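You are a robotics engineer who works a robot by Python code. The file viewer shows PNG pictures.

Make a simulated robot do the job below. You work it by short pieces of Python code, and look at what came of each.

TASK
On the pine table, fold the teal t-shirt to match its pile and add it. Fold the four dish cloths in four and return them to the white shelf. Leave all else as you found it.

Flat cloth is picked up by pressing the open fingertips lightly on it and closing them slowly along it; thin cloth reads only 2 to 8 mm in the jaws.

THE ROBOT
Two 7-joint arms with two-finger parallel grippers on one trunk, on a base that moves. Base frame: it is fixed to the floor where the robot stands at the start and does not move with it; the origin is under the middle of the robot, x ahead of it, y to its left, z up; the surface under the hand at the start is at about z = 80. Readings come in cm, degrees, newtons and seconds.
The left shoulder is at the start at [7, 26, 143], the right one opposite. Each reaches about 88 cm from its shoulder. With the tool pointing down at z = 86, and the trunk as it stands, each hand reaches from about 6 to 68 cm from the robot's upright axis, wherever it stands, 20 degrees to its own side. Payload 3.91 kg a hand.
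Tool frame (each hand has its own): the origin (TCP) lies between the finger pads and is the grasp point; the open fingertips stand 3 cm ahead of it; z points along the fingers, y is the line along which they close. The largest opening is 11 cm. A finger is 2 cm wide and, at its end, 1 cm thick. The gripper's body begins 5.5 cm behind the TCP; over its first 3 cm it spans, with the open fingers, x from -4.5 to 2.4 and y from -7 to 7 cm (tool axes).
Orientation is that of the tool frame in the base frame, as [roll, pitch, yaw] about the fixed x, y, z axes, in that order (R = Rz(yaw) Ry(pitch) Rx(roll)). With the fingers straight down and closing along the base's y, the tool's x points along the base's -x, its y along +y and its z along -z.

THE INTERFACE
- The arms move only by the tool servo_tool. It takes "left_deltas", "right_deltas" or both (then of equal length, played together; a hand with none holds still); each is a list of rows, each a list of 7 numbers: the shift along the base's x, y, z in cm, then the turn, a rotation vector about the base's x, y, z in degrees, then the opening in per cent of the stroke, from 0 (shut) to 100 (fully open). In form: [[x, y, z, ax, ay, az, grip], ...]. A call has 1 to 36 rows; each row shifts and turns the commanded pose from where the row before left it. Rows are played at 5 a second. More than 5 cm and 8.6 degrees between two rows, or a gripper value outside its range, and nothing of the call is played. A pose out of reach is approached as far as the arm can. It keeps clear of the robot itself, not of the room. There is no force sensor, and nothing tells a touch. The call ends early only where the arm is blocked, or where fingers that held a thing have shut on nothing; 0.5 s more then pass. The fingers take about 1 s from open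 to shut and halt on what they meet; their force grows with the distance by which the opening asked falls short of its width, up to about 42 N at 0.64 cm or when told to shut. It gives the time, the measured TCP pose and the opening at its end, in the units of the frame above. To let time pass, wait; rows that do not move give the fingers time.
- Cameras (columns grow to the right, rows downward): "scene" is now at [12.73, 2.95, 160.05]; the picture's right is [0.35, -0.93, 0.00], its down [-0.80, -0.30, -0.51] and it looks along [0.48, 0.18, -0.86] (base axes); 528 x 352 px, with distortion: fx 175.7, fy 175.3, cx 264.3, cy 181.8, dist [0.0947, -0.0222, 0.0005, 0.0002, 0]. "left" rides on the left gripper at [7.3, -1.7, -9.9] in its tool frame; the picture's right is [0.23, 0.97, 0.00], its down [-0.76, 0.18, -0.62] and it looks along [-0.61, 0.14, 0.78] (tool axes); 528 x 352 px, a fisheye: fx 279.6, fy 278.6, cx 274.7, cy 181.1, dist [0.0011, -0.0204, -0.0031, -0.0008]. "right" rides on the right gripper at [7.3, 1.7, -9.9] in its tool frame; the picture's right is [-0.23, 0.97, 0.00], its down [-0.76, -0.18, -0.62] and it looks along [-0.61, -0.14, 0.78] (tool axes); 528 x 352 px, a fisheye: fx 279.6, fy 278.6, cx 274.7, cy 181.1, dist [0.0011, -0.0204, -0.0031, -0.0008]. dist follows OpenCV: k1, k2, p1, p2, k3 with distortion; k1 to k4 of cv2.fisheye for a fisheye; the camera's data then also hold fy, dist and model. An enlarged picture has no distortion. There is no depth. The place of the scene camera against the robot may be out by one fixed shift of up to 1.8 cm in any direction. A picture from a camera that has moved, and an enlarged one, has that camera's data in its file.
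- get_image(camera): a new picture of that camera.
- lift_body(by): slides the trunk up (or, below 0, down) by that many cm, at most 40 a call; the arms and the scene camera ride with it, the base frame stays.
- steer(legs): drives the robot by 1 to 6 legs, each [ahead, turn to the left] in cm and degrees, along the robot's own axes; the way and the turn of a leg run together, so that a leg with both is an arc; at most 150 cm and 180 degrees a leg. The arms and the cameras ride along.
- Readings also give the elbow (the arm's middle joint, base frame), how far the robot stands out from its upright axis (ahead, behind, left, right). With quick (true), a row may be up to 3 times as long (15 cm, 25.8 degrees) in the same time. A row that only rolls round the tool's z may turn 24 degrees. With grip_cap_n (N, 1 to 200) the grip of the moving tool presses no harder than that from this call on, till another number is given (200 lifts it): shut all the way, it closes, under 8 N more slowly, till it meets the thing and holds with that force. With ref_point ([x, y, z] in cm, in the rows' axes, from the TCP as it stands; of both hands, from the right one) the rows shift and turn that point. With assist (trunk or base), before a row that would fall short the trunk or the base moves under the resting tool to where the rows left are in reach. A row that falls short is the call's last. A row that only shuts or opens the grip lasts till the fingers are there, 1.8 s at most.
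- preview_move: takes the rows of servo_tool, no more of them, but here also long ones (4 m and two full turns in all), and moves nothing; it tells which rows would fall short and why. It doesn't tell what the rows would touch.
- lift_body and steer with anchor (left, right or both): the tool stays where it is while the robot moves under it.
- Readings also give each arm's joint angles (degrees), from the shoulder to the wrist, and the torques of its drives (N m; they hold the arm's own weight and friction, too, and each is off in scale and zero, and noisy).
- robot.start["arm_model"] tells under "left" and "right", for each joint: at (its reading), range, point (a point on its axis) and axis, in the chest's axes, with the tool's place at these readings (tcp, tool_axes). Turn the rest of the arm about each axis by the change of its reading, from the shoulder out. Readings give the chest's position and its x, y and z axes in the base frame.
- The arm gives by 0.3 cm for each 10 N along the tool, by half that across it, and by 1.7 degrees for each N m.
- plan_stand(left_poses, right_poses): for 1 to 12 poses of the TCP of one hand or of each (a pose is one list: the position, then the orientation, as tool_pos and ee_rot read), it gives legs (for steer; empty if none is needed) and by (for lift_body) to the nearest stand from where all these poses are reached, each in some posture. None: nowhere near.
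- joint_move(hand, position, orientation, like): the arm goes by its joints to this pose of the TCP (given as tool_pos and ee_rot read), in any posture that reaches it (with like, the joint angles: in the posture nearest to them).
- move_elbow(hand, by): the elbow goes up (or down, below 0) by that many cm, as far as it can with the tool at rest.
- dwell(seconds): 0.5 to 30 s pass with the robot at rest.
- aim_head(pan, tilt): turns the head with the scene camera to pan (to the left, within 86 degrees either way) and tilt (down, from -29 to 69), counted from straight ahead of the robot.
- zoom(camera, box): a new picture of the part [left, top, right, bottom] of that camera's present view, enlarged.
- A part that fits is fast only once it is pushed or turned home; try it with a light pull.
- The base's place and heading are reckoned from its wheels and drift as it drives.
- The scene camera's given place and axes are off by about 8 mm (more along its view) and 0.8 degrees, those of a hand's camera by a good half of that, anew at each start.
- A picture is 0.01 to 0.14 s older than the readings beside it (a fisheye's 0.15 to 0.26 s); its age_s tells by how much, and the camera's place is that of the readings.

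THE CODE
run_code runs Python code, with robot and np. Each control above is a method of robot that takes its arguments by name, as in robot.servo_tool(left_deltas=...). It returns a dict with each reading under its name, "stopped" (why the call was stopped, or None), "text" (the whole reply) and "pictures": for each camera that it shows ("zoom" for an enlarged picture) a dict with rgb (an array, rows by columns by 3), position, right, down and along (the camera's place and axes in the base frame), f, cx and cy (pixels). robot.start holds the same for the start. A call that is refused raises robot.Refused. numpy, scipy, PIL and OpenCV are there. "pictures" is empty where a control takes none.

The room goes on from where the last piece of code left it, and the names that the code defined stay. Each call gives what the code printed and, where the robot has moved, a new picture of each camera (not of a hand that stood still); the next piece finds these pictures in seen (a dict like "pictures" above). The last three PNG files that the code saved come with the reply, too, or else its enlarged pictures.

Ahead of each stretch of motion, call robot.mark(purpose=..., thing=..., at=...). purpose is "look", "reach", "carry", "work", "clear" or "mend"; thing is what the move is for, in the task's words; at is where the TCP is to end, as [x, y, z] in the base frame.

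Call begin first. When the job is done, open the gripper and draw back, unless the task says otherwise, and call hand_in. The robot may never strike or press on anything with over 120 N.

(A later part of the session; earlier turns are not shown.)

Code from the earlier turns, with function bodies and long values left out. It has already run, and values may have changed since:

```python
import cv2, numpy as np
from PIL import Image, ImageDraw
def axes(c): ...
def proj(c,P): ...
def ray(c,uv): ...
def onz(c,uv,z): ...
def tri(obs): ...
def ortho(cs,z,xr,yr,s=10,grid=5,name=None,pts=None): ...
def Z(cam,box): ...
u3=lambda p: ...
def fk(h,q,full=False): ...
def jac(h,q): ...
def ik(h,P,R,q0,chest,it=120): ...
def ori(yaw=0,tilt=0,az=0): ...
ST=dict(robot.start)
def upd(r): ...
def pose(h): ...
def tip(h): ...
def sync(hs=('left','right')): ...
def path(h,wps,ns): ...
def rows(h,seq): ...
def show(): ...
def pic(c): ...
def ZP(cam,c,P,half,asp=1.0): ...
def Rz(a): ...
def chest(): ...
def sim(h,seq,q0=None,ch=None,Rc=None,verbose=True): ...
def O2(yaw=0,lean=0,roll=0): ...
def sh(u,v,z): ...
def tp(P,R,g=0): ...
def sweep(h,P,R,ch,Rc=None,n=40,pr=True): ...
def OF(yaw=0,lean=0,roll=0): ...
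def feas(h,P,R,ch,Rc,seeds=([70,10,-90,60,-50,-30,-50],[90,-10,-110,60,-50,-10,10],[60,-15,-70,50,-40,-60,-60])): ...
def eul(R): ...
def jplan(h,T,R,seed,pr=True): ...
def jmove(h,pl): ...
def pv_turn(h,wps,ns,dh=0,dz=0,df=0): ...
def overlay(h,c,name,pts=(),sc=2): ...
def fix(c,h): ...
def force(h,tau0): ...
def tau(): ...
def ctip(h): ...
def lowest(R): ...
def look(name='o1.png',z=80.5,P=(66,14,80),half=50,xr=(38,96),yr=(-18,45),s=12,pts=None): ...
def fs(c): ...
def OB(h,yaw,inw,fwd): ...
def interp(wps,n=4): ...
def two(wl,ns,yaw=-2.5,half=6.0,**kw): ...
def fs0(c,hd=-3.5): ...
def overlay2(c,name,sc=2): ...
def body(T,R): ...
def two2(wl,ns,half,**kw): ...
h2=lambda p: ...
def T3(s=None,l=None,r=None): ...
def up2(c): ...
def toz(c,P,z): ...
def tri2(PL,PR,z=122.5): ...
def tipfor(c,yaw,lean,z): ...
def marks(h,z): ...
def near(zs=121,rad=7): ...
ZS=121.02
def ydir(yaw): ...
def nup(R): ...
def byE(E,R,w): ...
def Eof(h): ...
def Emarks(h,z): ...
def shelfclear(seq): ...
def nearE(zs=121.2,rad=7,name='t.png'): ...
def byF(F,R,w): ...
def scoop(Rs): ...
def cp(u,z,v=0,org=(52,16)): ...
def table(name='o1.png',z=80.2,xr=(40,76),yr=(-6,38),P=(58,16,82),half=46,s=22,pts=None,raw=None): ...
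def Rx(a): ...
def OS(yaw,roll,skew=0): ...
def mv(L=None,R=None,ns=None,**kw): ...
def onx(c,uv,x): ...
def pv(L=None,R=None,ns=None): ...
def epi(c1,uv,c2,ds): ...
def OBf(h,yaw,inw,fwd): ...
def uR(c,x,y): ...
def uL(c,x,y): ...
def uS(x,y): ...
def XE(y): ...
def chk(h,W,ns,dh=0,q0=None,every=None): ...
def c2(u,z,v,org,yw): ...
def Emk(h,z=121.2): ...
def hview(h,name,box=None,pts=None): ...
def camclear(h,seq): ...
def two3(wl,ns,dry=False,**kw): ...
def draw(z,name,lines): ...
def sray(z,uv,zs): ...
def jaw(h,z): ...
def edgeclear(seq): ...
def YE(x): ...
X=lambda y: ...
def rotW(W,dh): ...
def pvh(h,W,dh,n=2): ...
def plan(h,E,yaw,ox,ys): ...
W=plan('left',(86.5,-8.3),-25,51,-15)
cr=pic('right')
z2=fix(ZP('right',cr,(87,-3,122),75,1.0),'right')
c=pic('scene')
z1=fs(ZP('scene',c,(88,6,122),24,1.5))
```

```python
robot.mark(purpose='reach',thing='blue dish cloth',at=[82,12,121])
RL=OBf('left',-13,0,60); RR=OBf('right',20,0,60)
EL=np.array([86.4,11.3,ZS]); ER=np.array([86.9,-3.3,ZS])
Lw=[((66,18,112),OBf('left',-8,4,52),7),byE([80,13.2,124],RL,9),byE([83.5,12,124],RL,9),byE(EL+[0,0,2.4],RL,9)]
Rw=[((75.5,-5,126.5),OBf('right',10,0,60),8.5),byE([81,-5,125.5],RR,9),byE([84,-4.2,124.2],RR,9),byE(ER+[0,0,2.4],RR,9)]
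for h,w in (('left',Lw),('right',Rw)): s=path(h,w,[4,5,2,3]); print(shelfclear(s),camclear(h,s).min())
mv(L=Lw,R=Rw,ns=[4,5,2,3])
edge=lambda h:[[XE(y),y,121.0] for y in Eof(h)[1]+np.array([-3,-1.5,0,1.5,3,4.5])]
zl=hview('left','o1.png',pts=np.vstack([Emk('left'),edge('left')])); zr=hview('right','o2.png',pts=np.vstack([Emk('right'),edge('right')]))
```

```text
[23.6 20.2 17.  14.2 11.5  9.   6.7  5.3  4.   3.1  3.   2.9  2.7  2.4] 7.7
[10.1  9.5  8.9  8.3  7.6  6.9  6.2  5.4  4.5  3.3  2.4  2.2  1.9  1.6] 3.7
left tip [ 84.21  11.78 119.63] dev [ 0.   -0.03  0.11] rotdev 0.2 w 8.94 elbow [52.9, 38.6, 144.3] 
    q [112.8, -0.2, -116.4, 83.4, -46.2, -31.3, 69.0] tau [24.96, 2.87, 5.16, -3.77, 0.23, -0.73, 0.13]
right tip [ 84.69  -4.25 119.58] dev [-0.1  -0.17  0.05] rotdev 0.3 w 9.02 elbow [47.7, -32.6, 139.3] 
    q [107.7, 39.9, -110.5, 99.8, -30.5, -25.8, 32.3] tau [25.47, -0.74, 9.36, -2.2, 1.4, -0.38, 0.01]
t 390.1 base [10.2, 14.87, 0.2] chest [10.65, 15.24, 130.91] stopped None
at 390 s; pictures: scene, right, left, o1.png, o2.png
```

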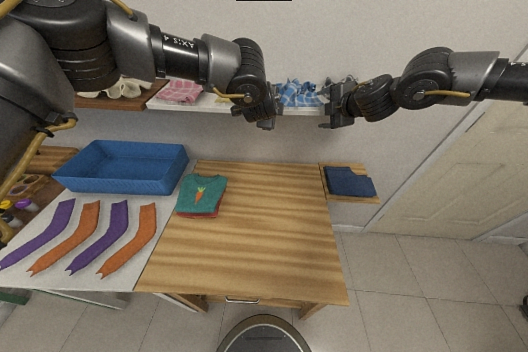

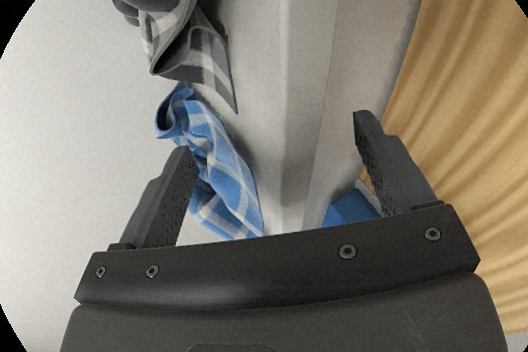

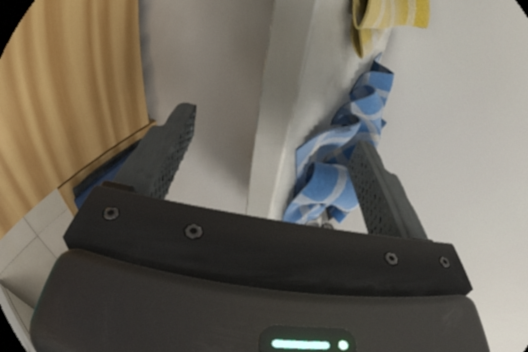

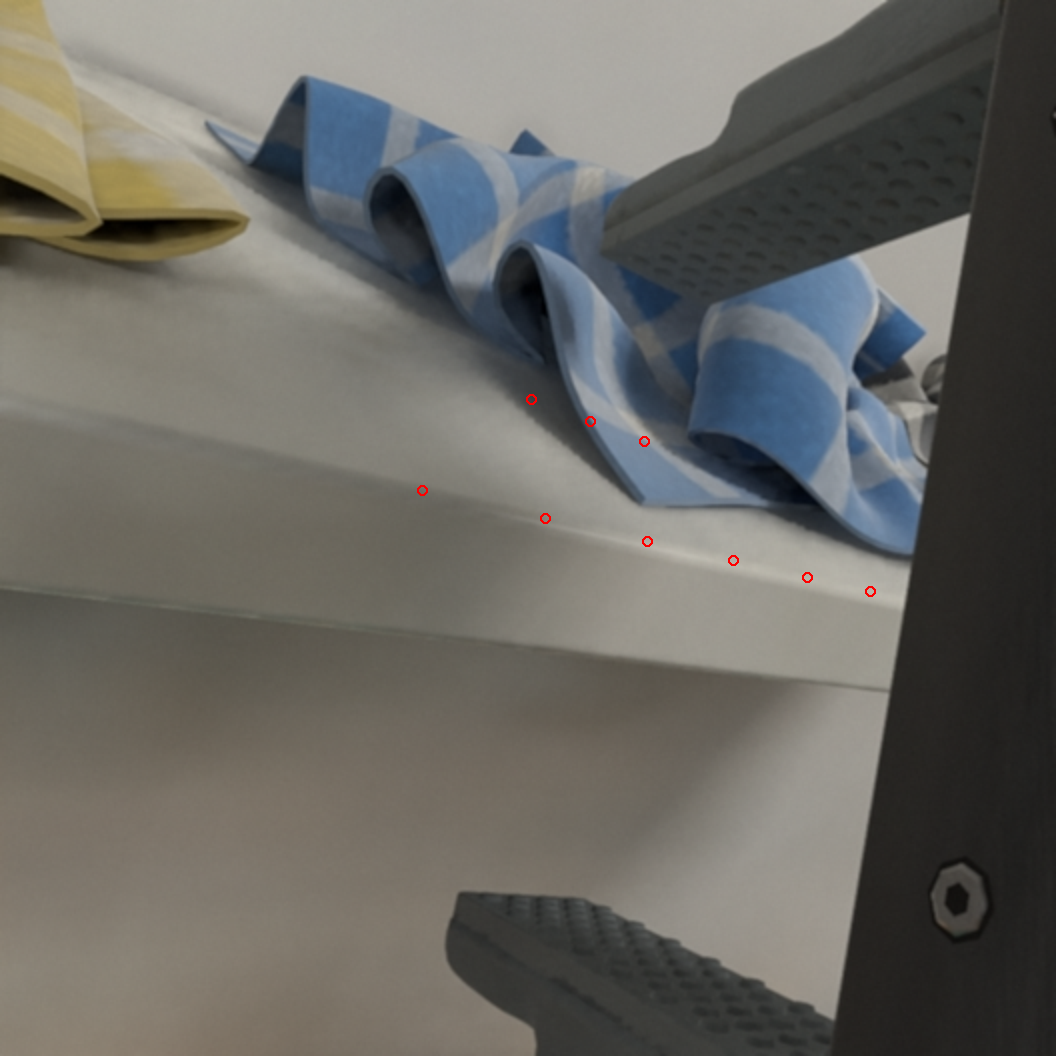

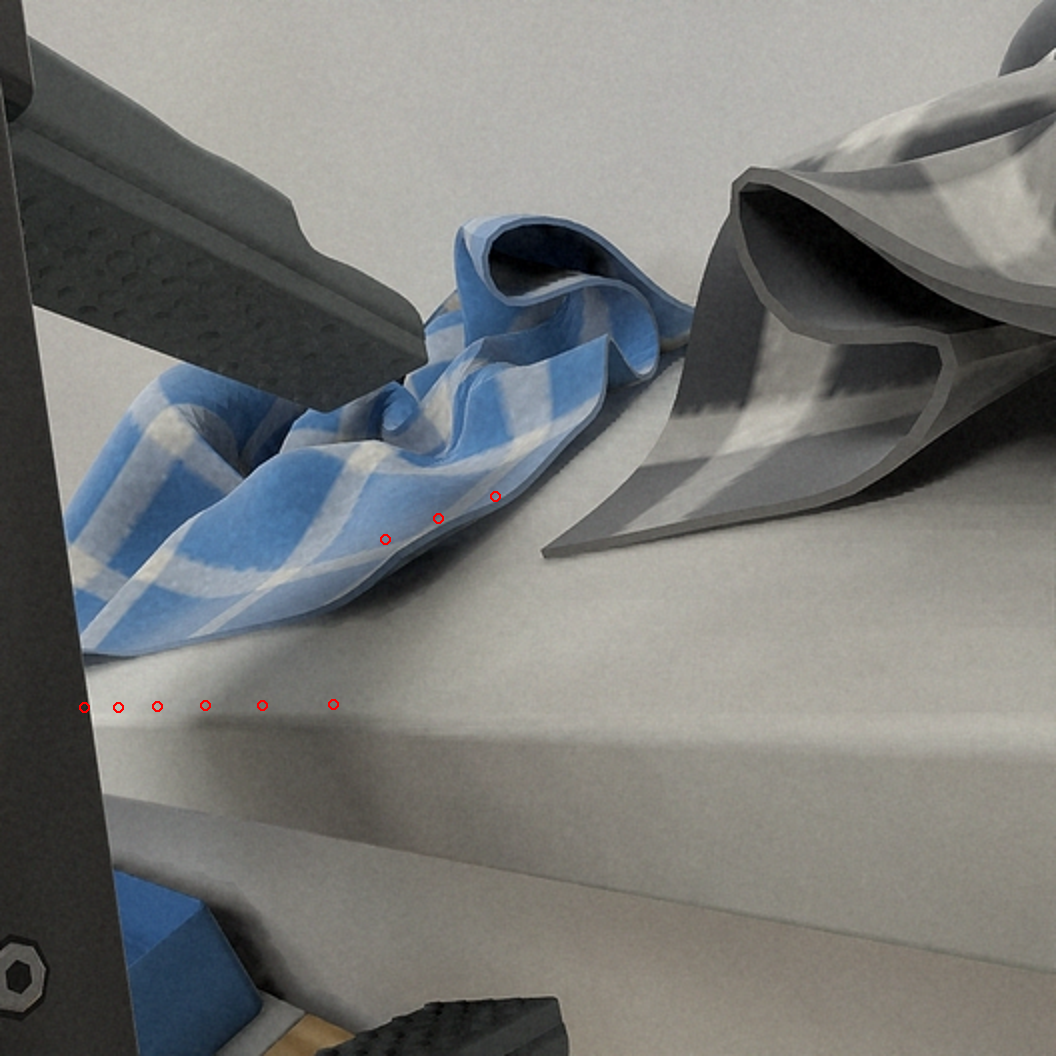

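```python
print('FL',onz(zl,uL(zl,645,500),121.15).round(2),tri([(zl,uL(zl,645,500)),(z1,uS(246,421))]))
print('ridgeL',tri([(zl,uL(zl,527,243)),(z1,uS(247,240))]))
print('pleat',tri([(zl,uL(zl,690,433)),(z1,uS(359,347))]))
print('FR',tri([(zr,uR(zr,392,560)),(z1,uS(999,385))]),tri([(zr,uR(zr,392,560)),(z2,uR(z2,527,610))]))
print('blackFL',onz(zr,uR(zr,543,553),121.15).round(2),tri([(zr,uR(zr,543,553)),(z2,uR(z2,672,603))]))
print('shelf lower edge R',[onz(zr,uR(zr,*p),119.0)[0].round(2) for p in [(150,803),(500,868),(900,943)]],'upper',[onz(zr,uR(zr,*p),121.0)[0].round(2) for p in [(150,722),(500,735),(900,750)]])
print('shelf L',[onz(zl,uL(zl,*p),119.0)[0].round(2) for p in [(100,598),(500,645),(850,686)]])
```

```text
FL [[ 83.61  12.16 121.15]] (array([ 83.17,  12.54, 121.21]), [0.1, 0.1])
ridgeL (array([ 87.98,  12.45, 123.09]), [0.0, 0.0])
pleat (array([ 85.72,   9.89, 121.64]), [0.01, 0.01])
FR (array([ 84.66,  -4.6 , 121.34]), [0.05, 0.05]) (array([ 84.56,  -4.72, 121.41]), [0.02, 0.02])
blackFL [[ 84.39  -7.35 121.15]] (array([ 85.21,  -6.55, 120.8 ]), [0.06, 0.06])
shelf lower edge R [array([ 82.03,   0.84, 119.  ]), array([ 81.5,  -7.8, 119. ]), array([ 81.26, -11.71, 119.  ])] upper [array([ 81.35,  -2.48, 121.  ]), array([ 80.85,  -9.44, 121.  ]), array([ 80.62, -12.52, 121.  ])]
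shelf L [array([ 83.53,  17.98, 119.  ]), array([ 83.24,  13.63, 119.  ]), array([ 82.79,   6.65, 119.  ])]
at 390 s; pictures: none, as the robot has not moved
```

```python
robot.mark(purpose='reach',thing='blue dish cloth',at=[79.7,12,119.5])
EL=np.array([86.1,11.4,ZS]); ER=np.array([86.9,-3.2,ZS]); pz=np.array([0,0,-0.15])
RL2=OBf('left',-13,0,76); RR2=OBf('right',18,0,76)
Lw=[byE(EL+pz+[0,0,-0.05],RL,9),byE(EL+pz+[0,0,-0.05],RL,9),byE([XE(11.5)+0.35,11.5,ZS-0.15],RL2,5)]
Rw=[byE(ER+pz,RR,9),byE(ER+pz,RR,9),byE([XE(-3.2)+0.35,-3.2,ZS-0.12],RR2,5)]
assert camclear('right',path('right',Rw,[3,1,7])).min()>0.5
mv(L=Lw,R=Rw,ns=[3,1,7]); print(Eof('left'),Eof('right'))
zl=hview('left','o1.png'); zr=hview('right','o2.png')
c=pic('scene'); z1=fs(ZP('scene',c,(84,4,121),22,1.5)); Image.fromarray(up2(z1)).save('o3.png')
```

```text
left tip [ 82.27  11.6  118.69] dev [-0.07 -0.03  0.23] rotdev 0.3 w 5.06 elbow [53.6, 38.7, 142.1] 
    q [109.9, -0.4, -122.0, 93.7, -39.3, -57.0, 72.7] tau [21.86, 1.72, 5.11, -2.71, 0.19, -0.36, 0.07]
right tip [ 81.45  -3.56 118.72] dev [-0.05 -0.16  0.23] rotdev 0.4 w 5.02 elbow [46.3, -35.6, 133.7] 
    q [98.4, 45.6, -113.2, 112.3, -0.9, -46.5, 13.4] tau [19.81, -1.0, 7.54, -0.45, 0.84, 0.04, -0.01]
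t 392.9 base [10.2, 14.87, 0.2] chest [10.6, 15.26, 130.73] stopped None
[ 82.85  11.46 121.15] [ 82.01  -3.38 121.16]
at 393 s; pictures: scene, right, left, o1.png, o2.png, o3.png
```

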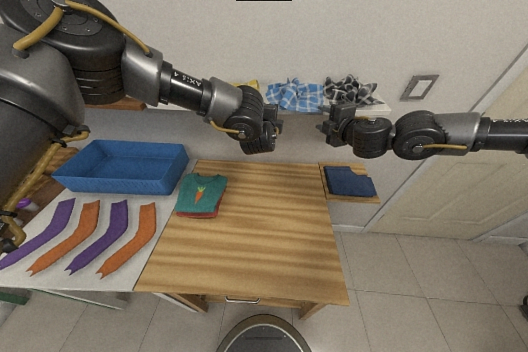

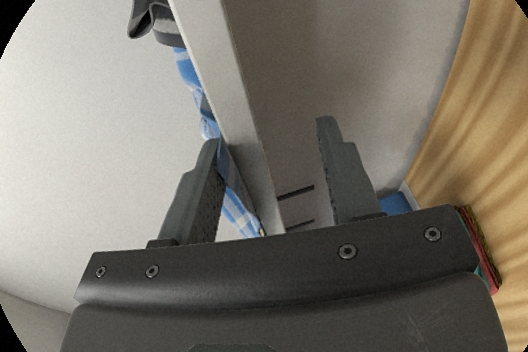

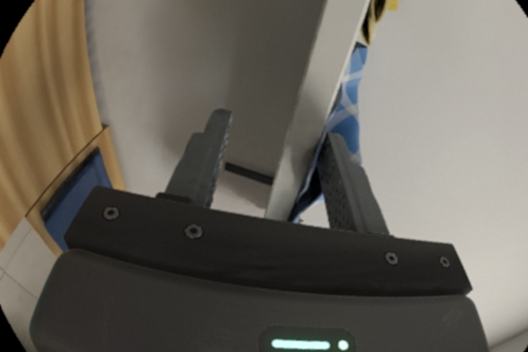

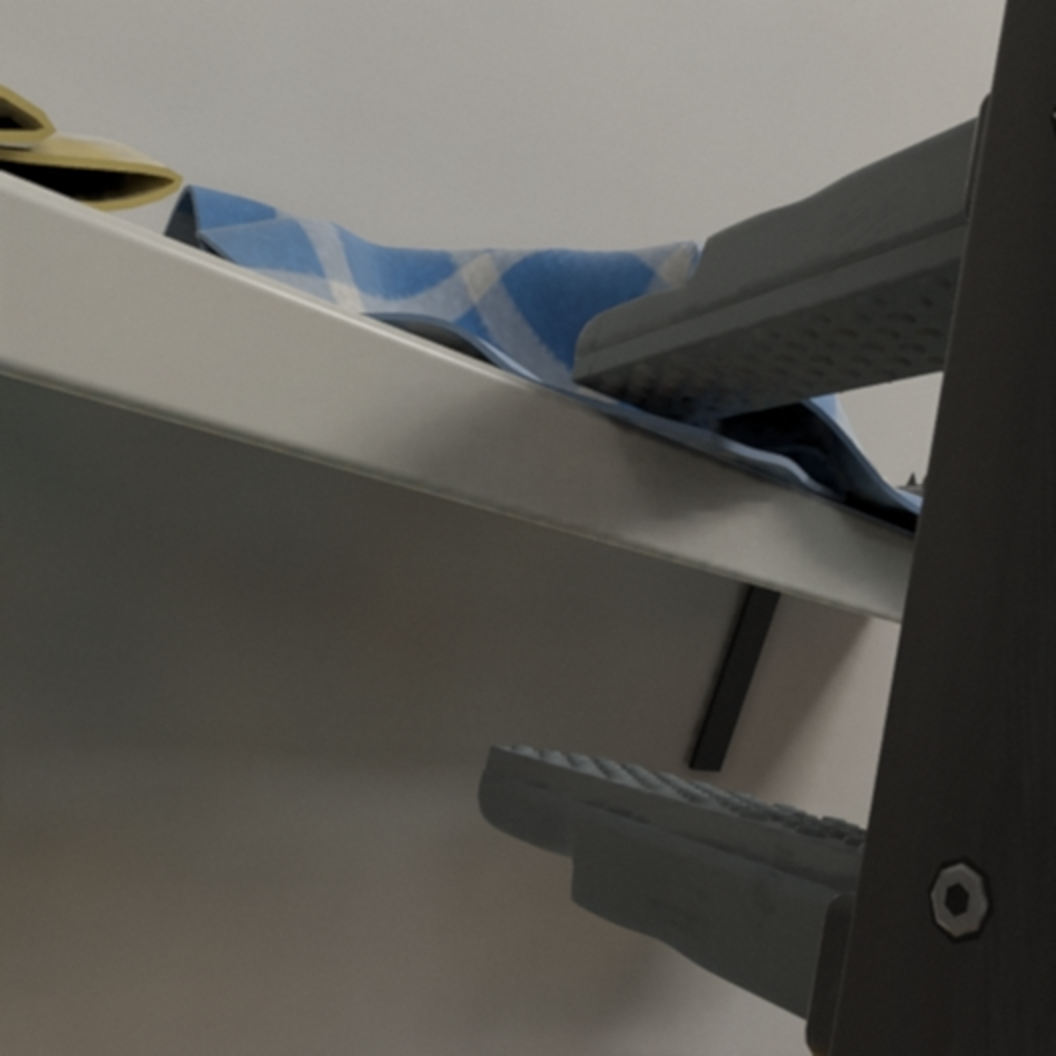

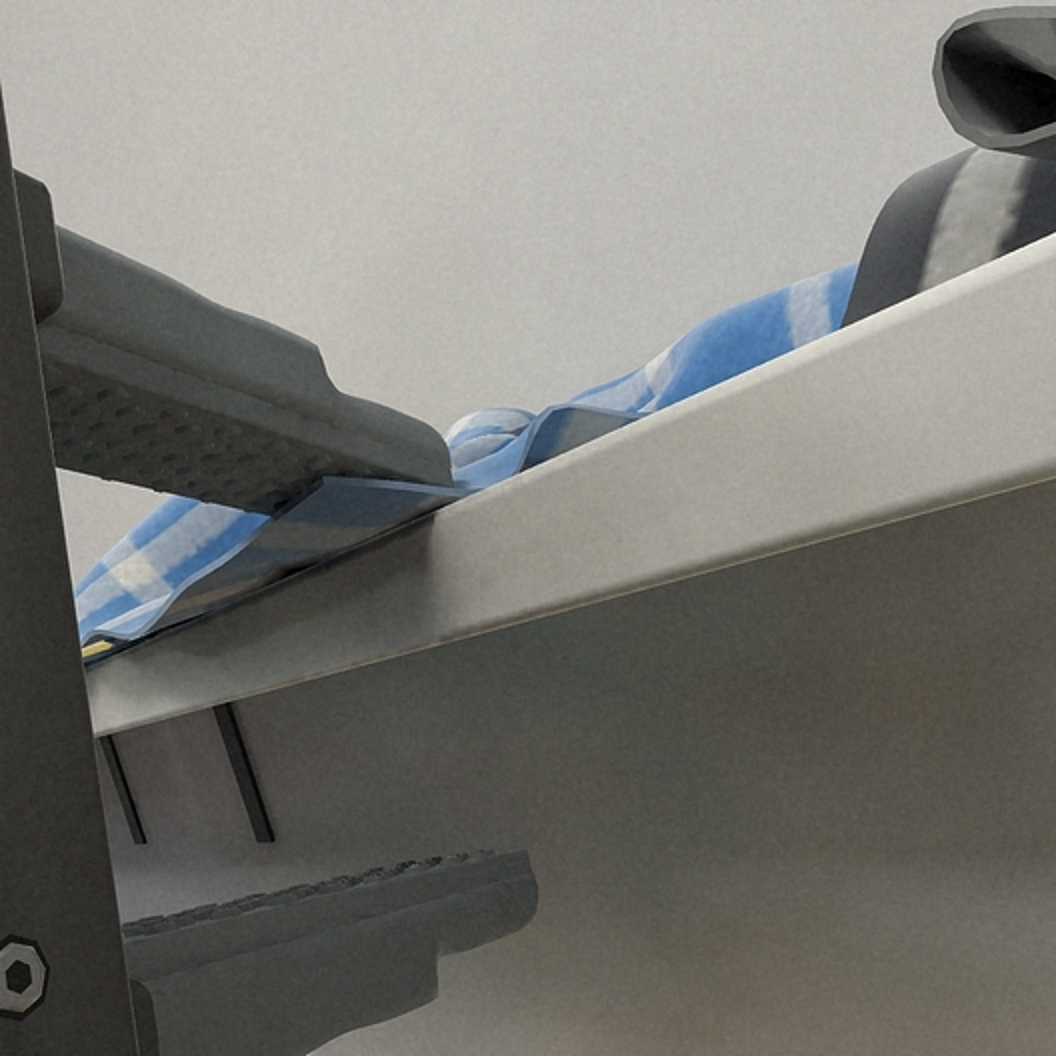

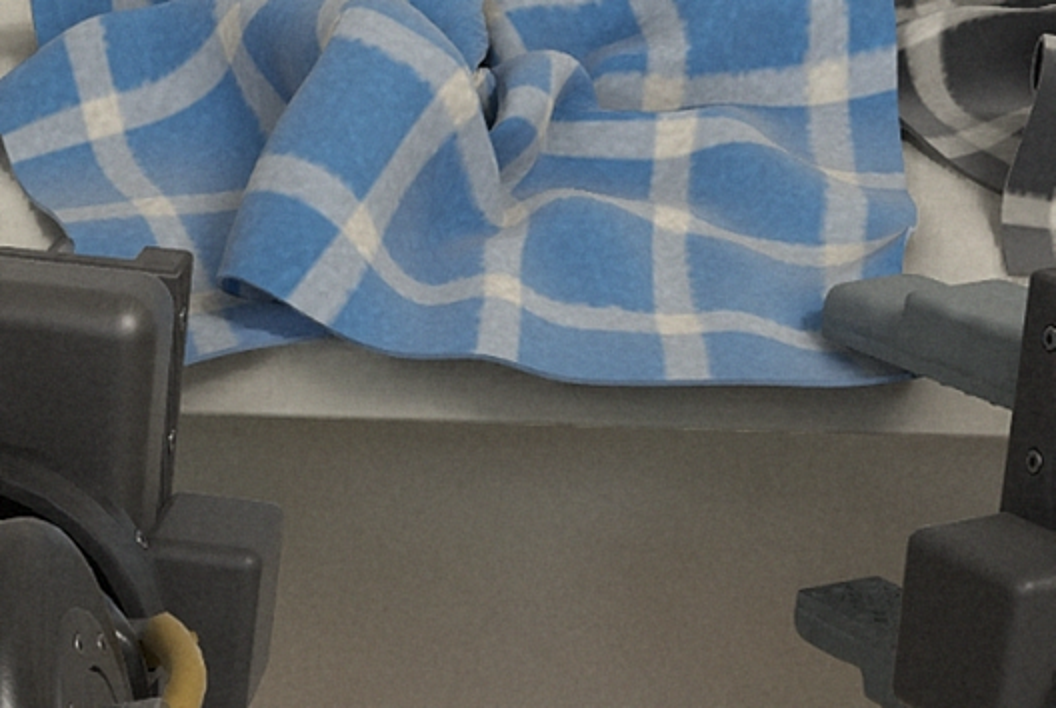

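```python
robot.mark(purpose='reach',thing='blue dish cloth',at=[79.5,12,122])
Lw=[byE([XE(11.5)-0.1,11.5,ZS+0.08],RL2,2.6),byE([XE(11.5)-0.2,11.5,ZS+0.3],RL2,0),(None,None,0)]
Rw=[byE([XE(-3.2)-0.3,-3.25,ZS+0.08],RR2,2.6),byE([XE(-3.2)-0.45,-3.3,ZS+0.3],RR2,0),(None,None,0)]
mv(L=Lw,R=Rw,ns=[3,3,2],quiet=True); print(ST['left_width'],ST['right_width'])
def jaws(name):
    zl=fix(Z('left',[235,95,325,185]),'left'); zr=fix(Z('right',[220,95,310,185]),'right')
    Image.fromarray(np.hstack([jaw('left',zl),jaw('right',zr)])).save(name)
jaws('o1.png')
assert 0.12<ST['left_width']<0.25 and 0.12<ST['right_width']<0.25
robot.mark(purpose='carry',thing='blue dish cloth',at=[54,11,113])
W=[((77,4,125),0,13,66,0,7.3),((68,3.8,126),0,15,54,0,8.0),((60.5,1.5,120),-1,18,32,0,10.8),((54,-1.5,110),-3,18,6,0,12)]
two3(W,[3,4,5,6])
c=pic('scene'); z1=fs(ZP('scene',c,(54,-1.5,98),58,1.5)); Image.fromarray(up2(z1)).save('o2.png')
```

```text
0.19 0.19
left tip [ 54.68  10.35 110.08] dev [ 0.05 -0.14  0.08] rotdev 0.2 w 0.19 elbow [53.5, 42.6, 143.01] 
    q [109.3, 6.3, -100.0, 112.4, -59.3, 4.7, 104.8] tau [19.74, 1.53, 5.8, -2.38, 0.3, 0.08, 0.05]
right tip [ 53.44 -13.75 110.  ] dev [ 0.05 -0.26  0.  ] rotdev 0.2 w 0.19 elbow [36.6, -42.2, 140.8] 
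    q [121.6, 60.5, -116.4, 131.7, -61.9, 11.4, 75.0] tau [16.02, -5.66, 7.1, -2.2, 0.55, 0.05, -0.02]
t 399.4 base [10.2, 14.87, 0.2] chest [10.67, 15.21, 130.94] stopped None
at 400 s; pictures: scene, right, left, o1.png, o2.png
```

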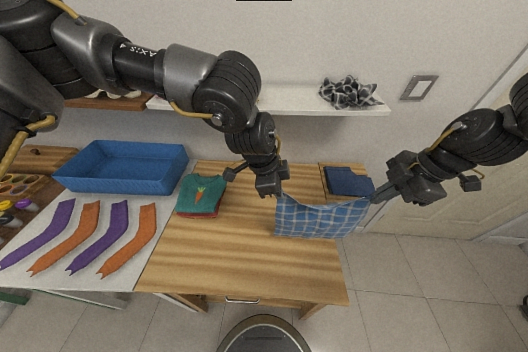

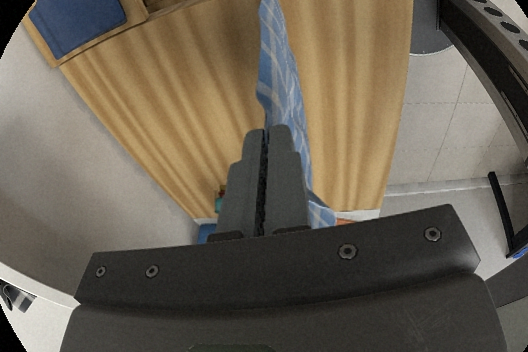

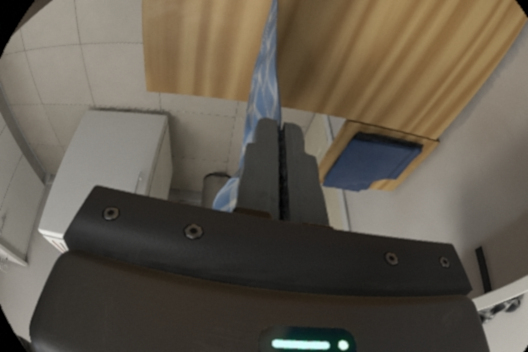

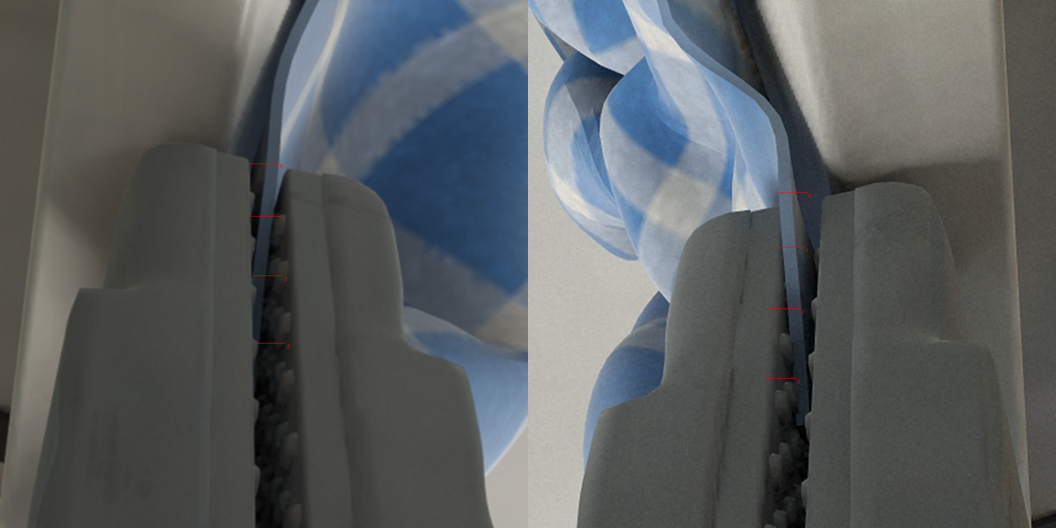

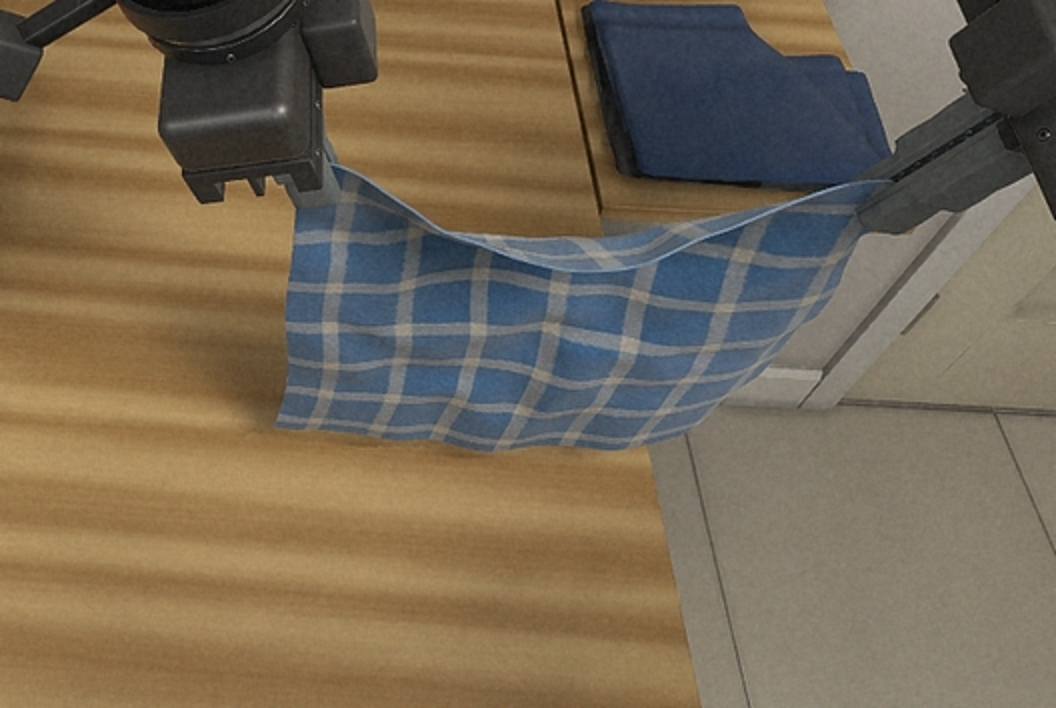

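```python
cl=fix(seen['left'],'left'); cr=fix(seen['right'],'right')
n=Rz(-3)@np.array([1,0,0.]); C0=(tip('left')+tip('right'))/2
off=proj(z1,tip('left'))*2, proj(z1,tip('right'))*2; print(off)
def onpl(z,uv,d):
    r=ray(z,uv)[0]; return z['position']+r*((C0+d*n-z['position'])@n/(r@n))
top=[(335,165),(365,178),(400,203),(440,230),(500,252),(560,270),(610,271),(660,258),(720,230),(790,203),(840,185),(885,180)]
for dm in (2,3,4):
    P=np.array([onpl(z1,uS(*uv),0.3-dm*np.sin(np.pi*i/11)**1.5) for i,uv in enumerate(top)])
    print(dm,np.linalg.norm(np.diff(P,axis=0),axis=1).sum().round(2),np.linalg.norm(P[0]-P[-1]).round(2),P[5].round(1),proj(cl,P[5]).round(0),proj(cr,P[5]).round(0))
for uv in [(276,427),(705,420),(500,450)]: print(onpl(z1,uS(*uv),1.0).round(1))
```

```text
(array([324.64, 189.91]), array([888.7 , 216.43]))
2 25.34 22.8 [ 52.5  -0.1 107.3] [231. 190.] [320. 210.]
3 24.79 22.8 [ 51.5   0.4 108.7] [219. 200.] [331. 225.]
4 24.81 22.8 [ 50.6   1.  110.2] [206. 212.] [342. 240.]
[55.8 11.5 84.8]
[ 54.5 -13.2  88.7]
[55.  -2.4 83.3]
at 400 s; pictures: none, as the robot has not moved
```

```python
robot.mark(purpose='work',thing='blue dish cloth',at=[65,11,94.5])
org=(51,-1.7); yw=-3
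W=[(c2(-0.5,106,0,org,yw),yw,18,2,0,12.8),(c2(1.8,103.8,0,org,yw),yw,18,-2,0,12.9),(c2(6.2,100,0,org,yw),yw,18,-5,0,12.9),(c2(14.3,91.8,0,org,yw),yw,18,-5,0,12.9)]
two3(W,[4,2,4,6])
zS=table(z=80.2,xr=(42,76),yr=(-22,20),P=(58,-2,83),half=44,s=22,name='o1.png')
cl=fix(pic('left'),'left'); cr=fix(pic('right'),'right')
a=ortho([cl],80.2,(47,69),(-20,18),s=26,grid=2,name='o2.png'); A=np.array(Image.open('o2.png')); b=ortho([cr],80.2,(47,69),(-20,18),s=26,grid=2,name='o2.png'); Image.fromarray(np.vstack([A,np.array(Image.open('o2.png'))])).save('o2.png')
jaws('o3.png')
```

```text
left tip [66.04 10.29 91.8 ] dev [ 0.1  -0.15 -0.  ] rotdev 0.3 w 0.19 elbow [55.2, 37.1, 128.8] 
    q [88.9, -2.4, -115.2, 66.4, -50.8, 19.9, 72.0] tau [24.63, 1.41, 5.0, -1.77, -0.09, 0.12, 0.12]
right tip [ 64.69 -15.5   91.72] dev [ 0.08 -0.18 -0.08] rotdev 0.3 w 0.19 elbow [47.6, -34.2, 131.7] 
    q [95.1, 42.5, -124.4, 87.2, -48.2, 20.8, 51.5] tau [25.17, 1.04, 6.99, -2.01, 0.09, -0.08, 0.04]
t 404.3 base [10.2, 14.87, 0.2] chest [10.73, 15.22, 130.84] stopped None
at 405 s; pictures: scene, right, left, o1.png, o2.png, o3.png
```

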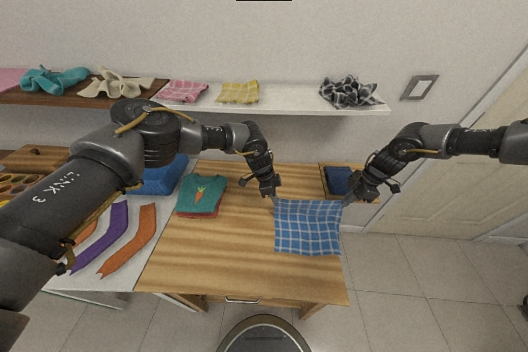

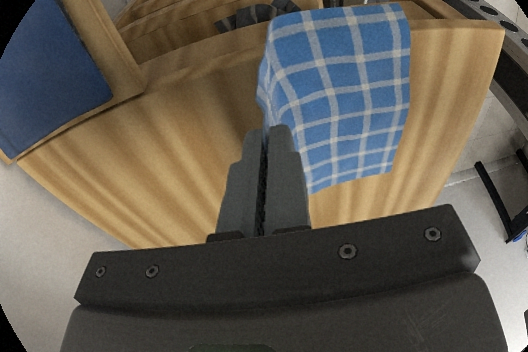

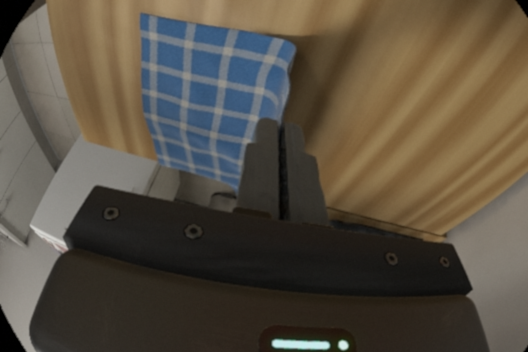

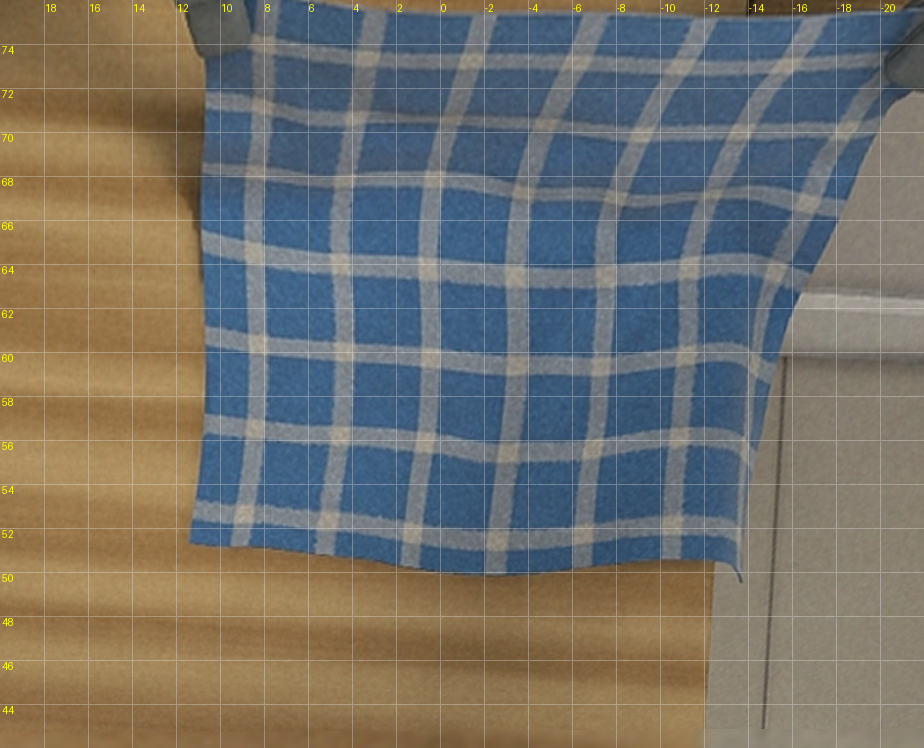

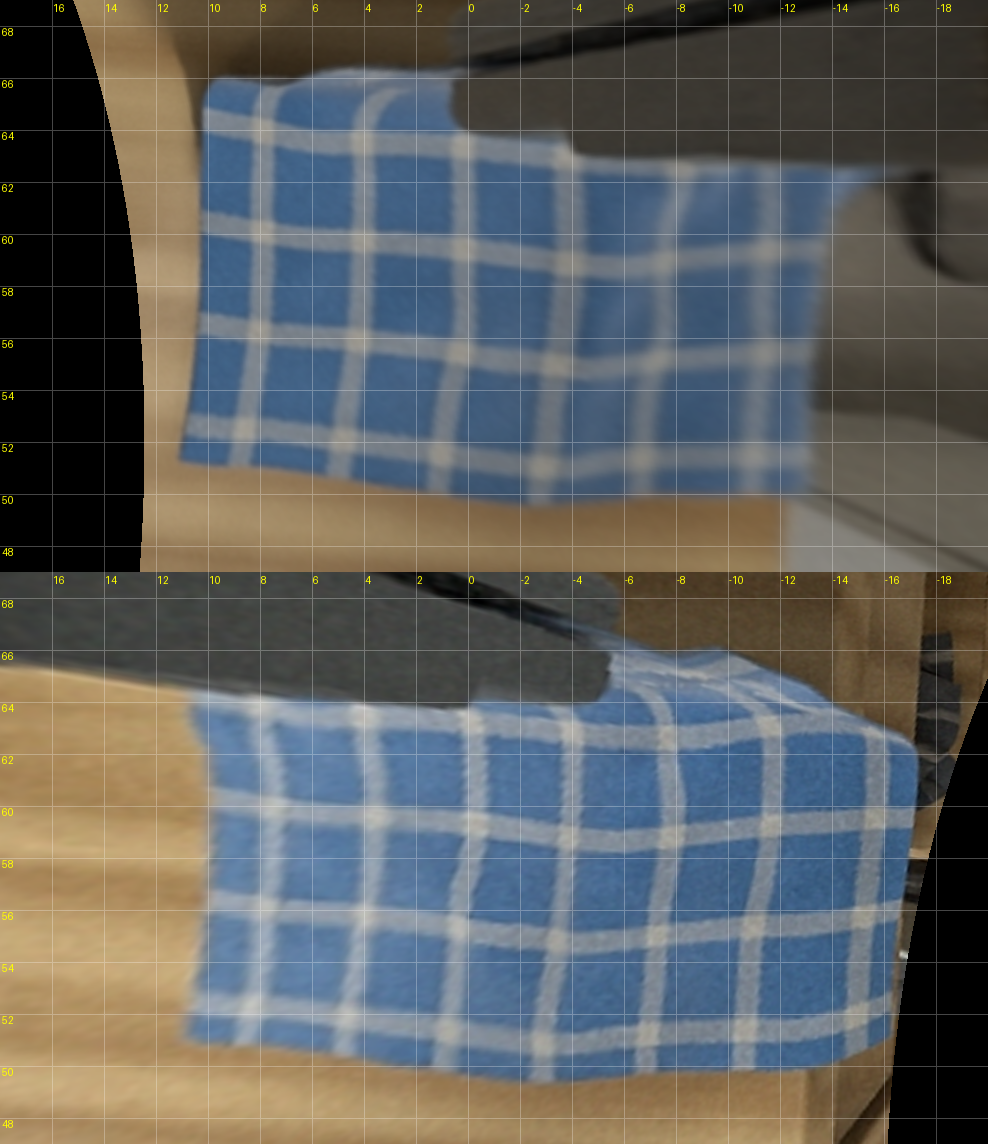

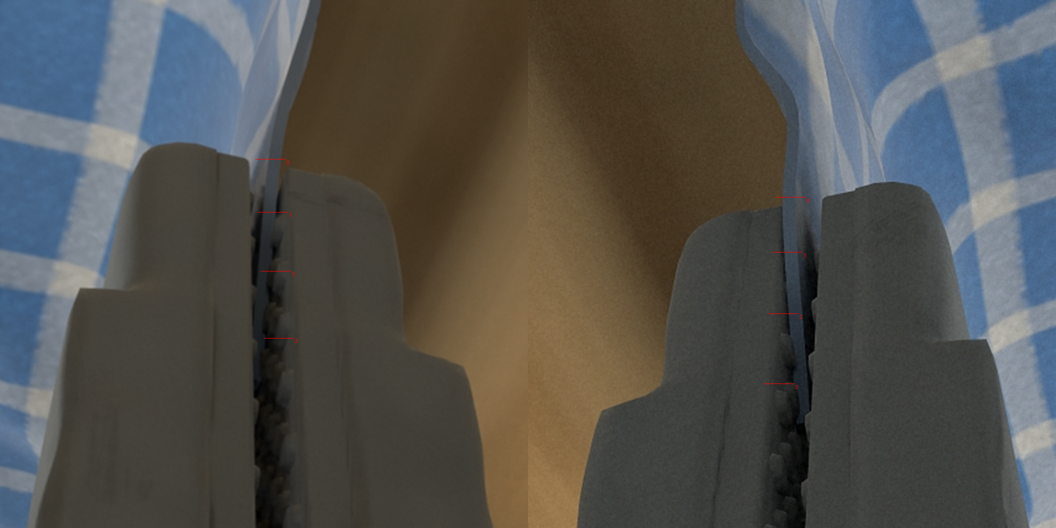

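```python
robot.mark(purpose='work',thing='blue dish cloth',at=[66.5,13.5,95])
two3([(c2(15.3,92.3,2.4,org,yw),yw,18,-5,0,12.9)],[4])
def lower(name='o2.png'):
    cl=fix(pic('left'),'left'); cr=fix(pic('right'),'right')
    ortho([cl],80.2,(47,69),(-20,18),s=26,grid=2,name=name); A=np.array(Image.open(name)); ortho([cr],80.2,(47,69),(-20,18),s=26,grid=2,name=name); Image.fromarray(np.vstack([A,np.array(Image.open(name))])).save(name)
zS=table(z=80.2,xr=(42,76),yr=(-22,20),P=(58,-2,83),half=44,s=22,name='o1.png'); lower()
```

```text
left tip [67.16 12.71 92.37] dev [ 0.08 -0.07  0.07] rotdev 0.2 w 0.19 elbow [55.4, 38.8, 129.7] 
    q [90.7, 0.0, -117.2, 67.6, -49.2, 21.8, 71.5] tau [24.71, 0.71, 4.7, -1.89, -0.24, 0.27, 0.11]
right tip [ 65.8  -13.1   92.29] dev [ 0.07 -0.12 -0.01] rotdev 0.2 w 0.19 elbow [48.8, -32.7, 131.7] 
    q [95.0, 39.6, -123.0, 86.1, -48.9, 21.0, 53.7] tau [24.35, 0.72, 6.58, -1.68, -0.01, -0.14, 0.02]
t 405.8 base [10.2, 14.87, 0.2] chest [10.7, 15.3, 130.7] stopped None
at 406 s; pictures: scene, right, left, o1.png, o2.png
```

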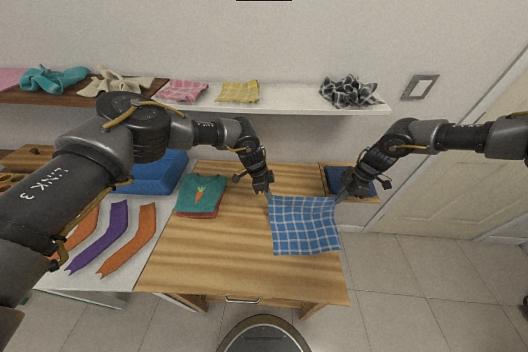

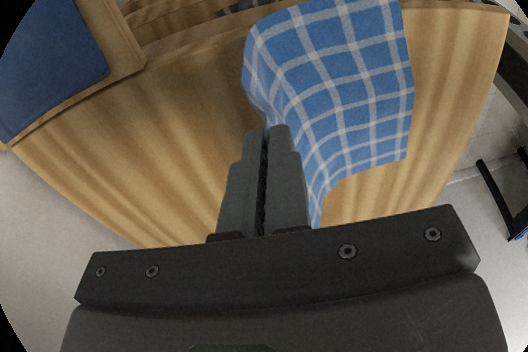

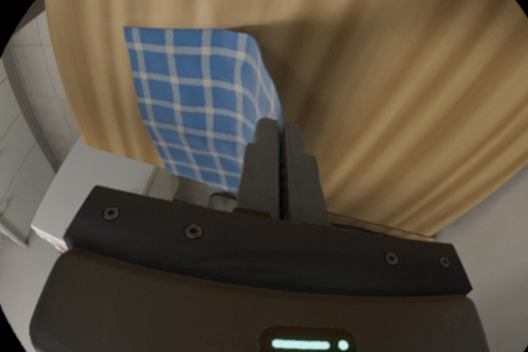

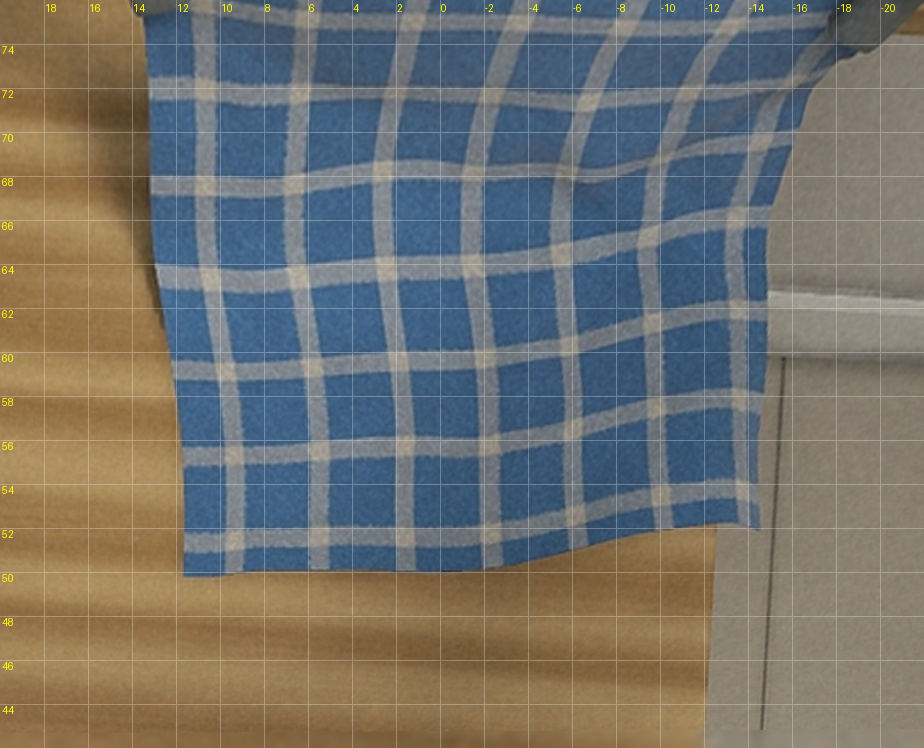

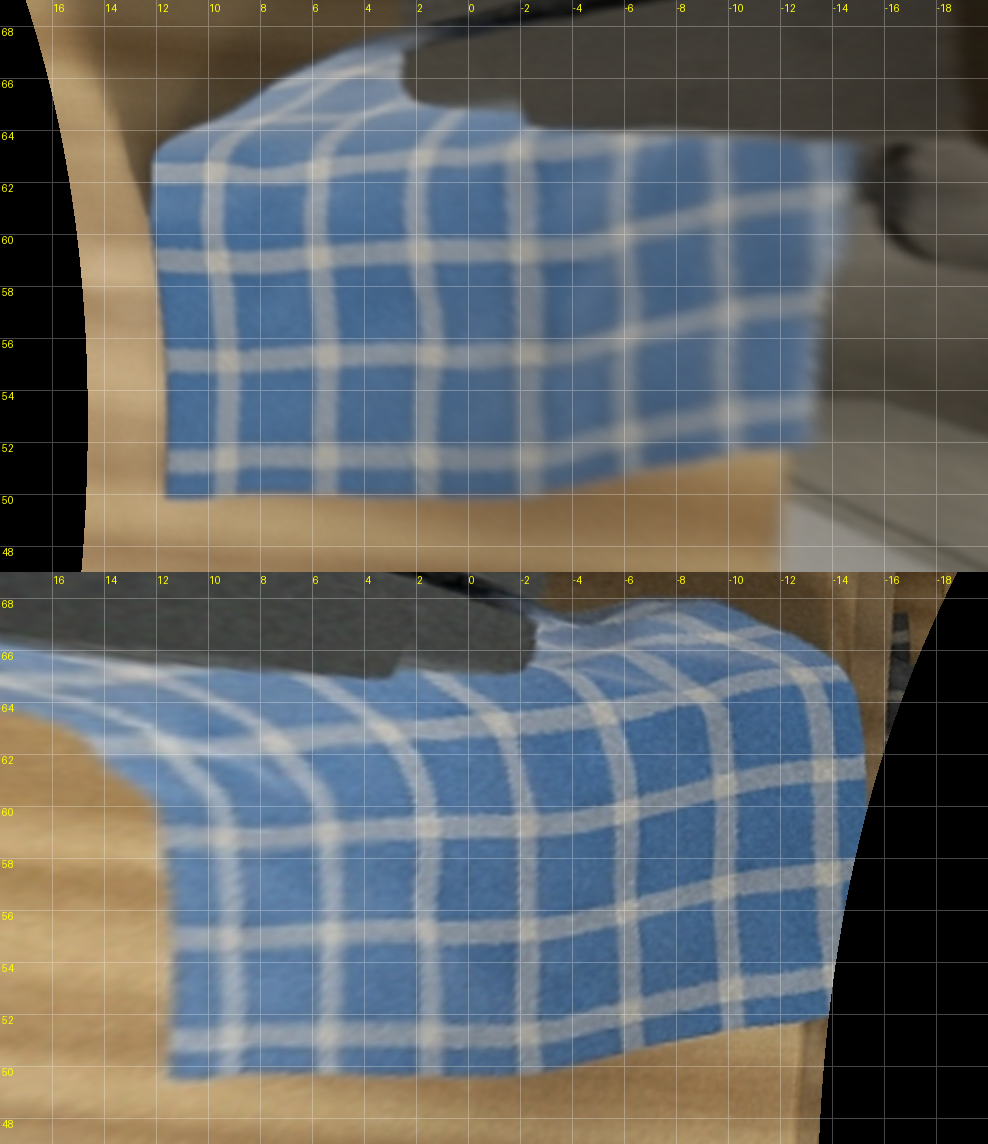

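```python
robot.mark(purpose='work',thing='blue dish cloth',at=[51.5,11.5,84])
org=(50.9,-2.05); yw=5
W=[(c2(9.8,90.2,0.4,org,yw),2,18,14,0,12.9),(c2(6.2,86.2,0,org,yw),5.5,17,30,0,12.9),(c2(3.6,81.9,0,org,yw),6.3,14,39,0,12.9)]
print(two3(W,[4,4,4],dry=True))
two3(W,[4,4,4])
zS=table(z=80.3,xr=(44,74),yr=(-22,20),P=(58,-2,82),half=40,s=24,raw='o2.png')
```

```text
rows 12 max step 2.3 cm 4.9 deg every row is in reach
left tip [53.11 11.02 81.98] dev [ 0.05 -0.05  0.09] rotdev 0.5 w 0.19 elbow [51.1, 31.2, 116.2] 
    q [69.2, -11.9, -124.7, 100.2, -73.3, -65.6, 120.7] tau [16.58, -1.86, 4.05, 0.92, -0.39, -0.17, 0.06]
right tip [ 55.91 -14.72  81.88] dev [ 0.02 -0.17 -0.01] rotdev 0.2 w 0.19 elbow [35.0, -42.7, 119.6] 
    q [61.3, 61.6, -122.9, 115.2, 11.9, -33.0, 1.2] tau [13.89, 7.55, 5.16, 1.06, 1.08, -0.23, 0.0]
t 408.7 base [10.2, 14.87, 0.2] chest [10.68, 15.26, 130.8] stopped None
at 409 s; pictures: scene, right, left, o1.png, o2.png
```

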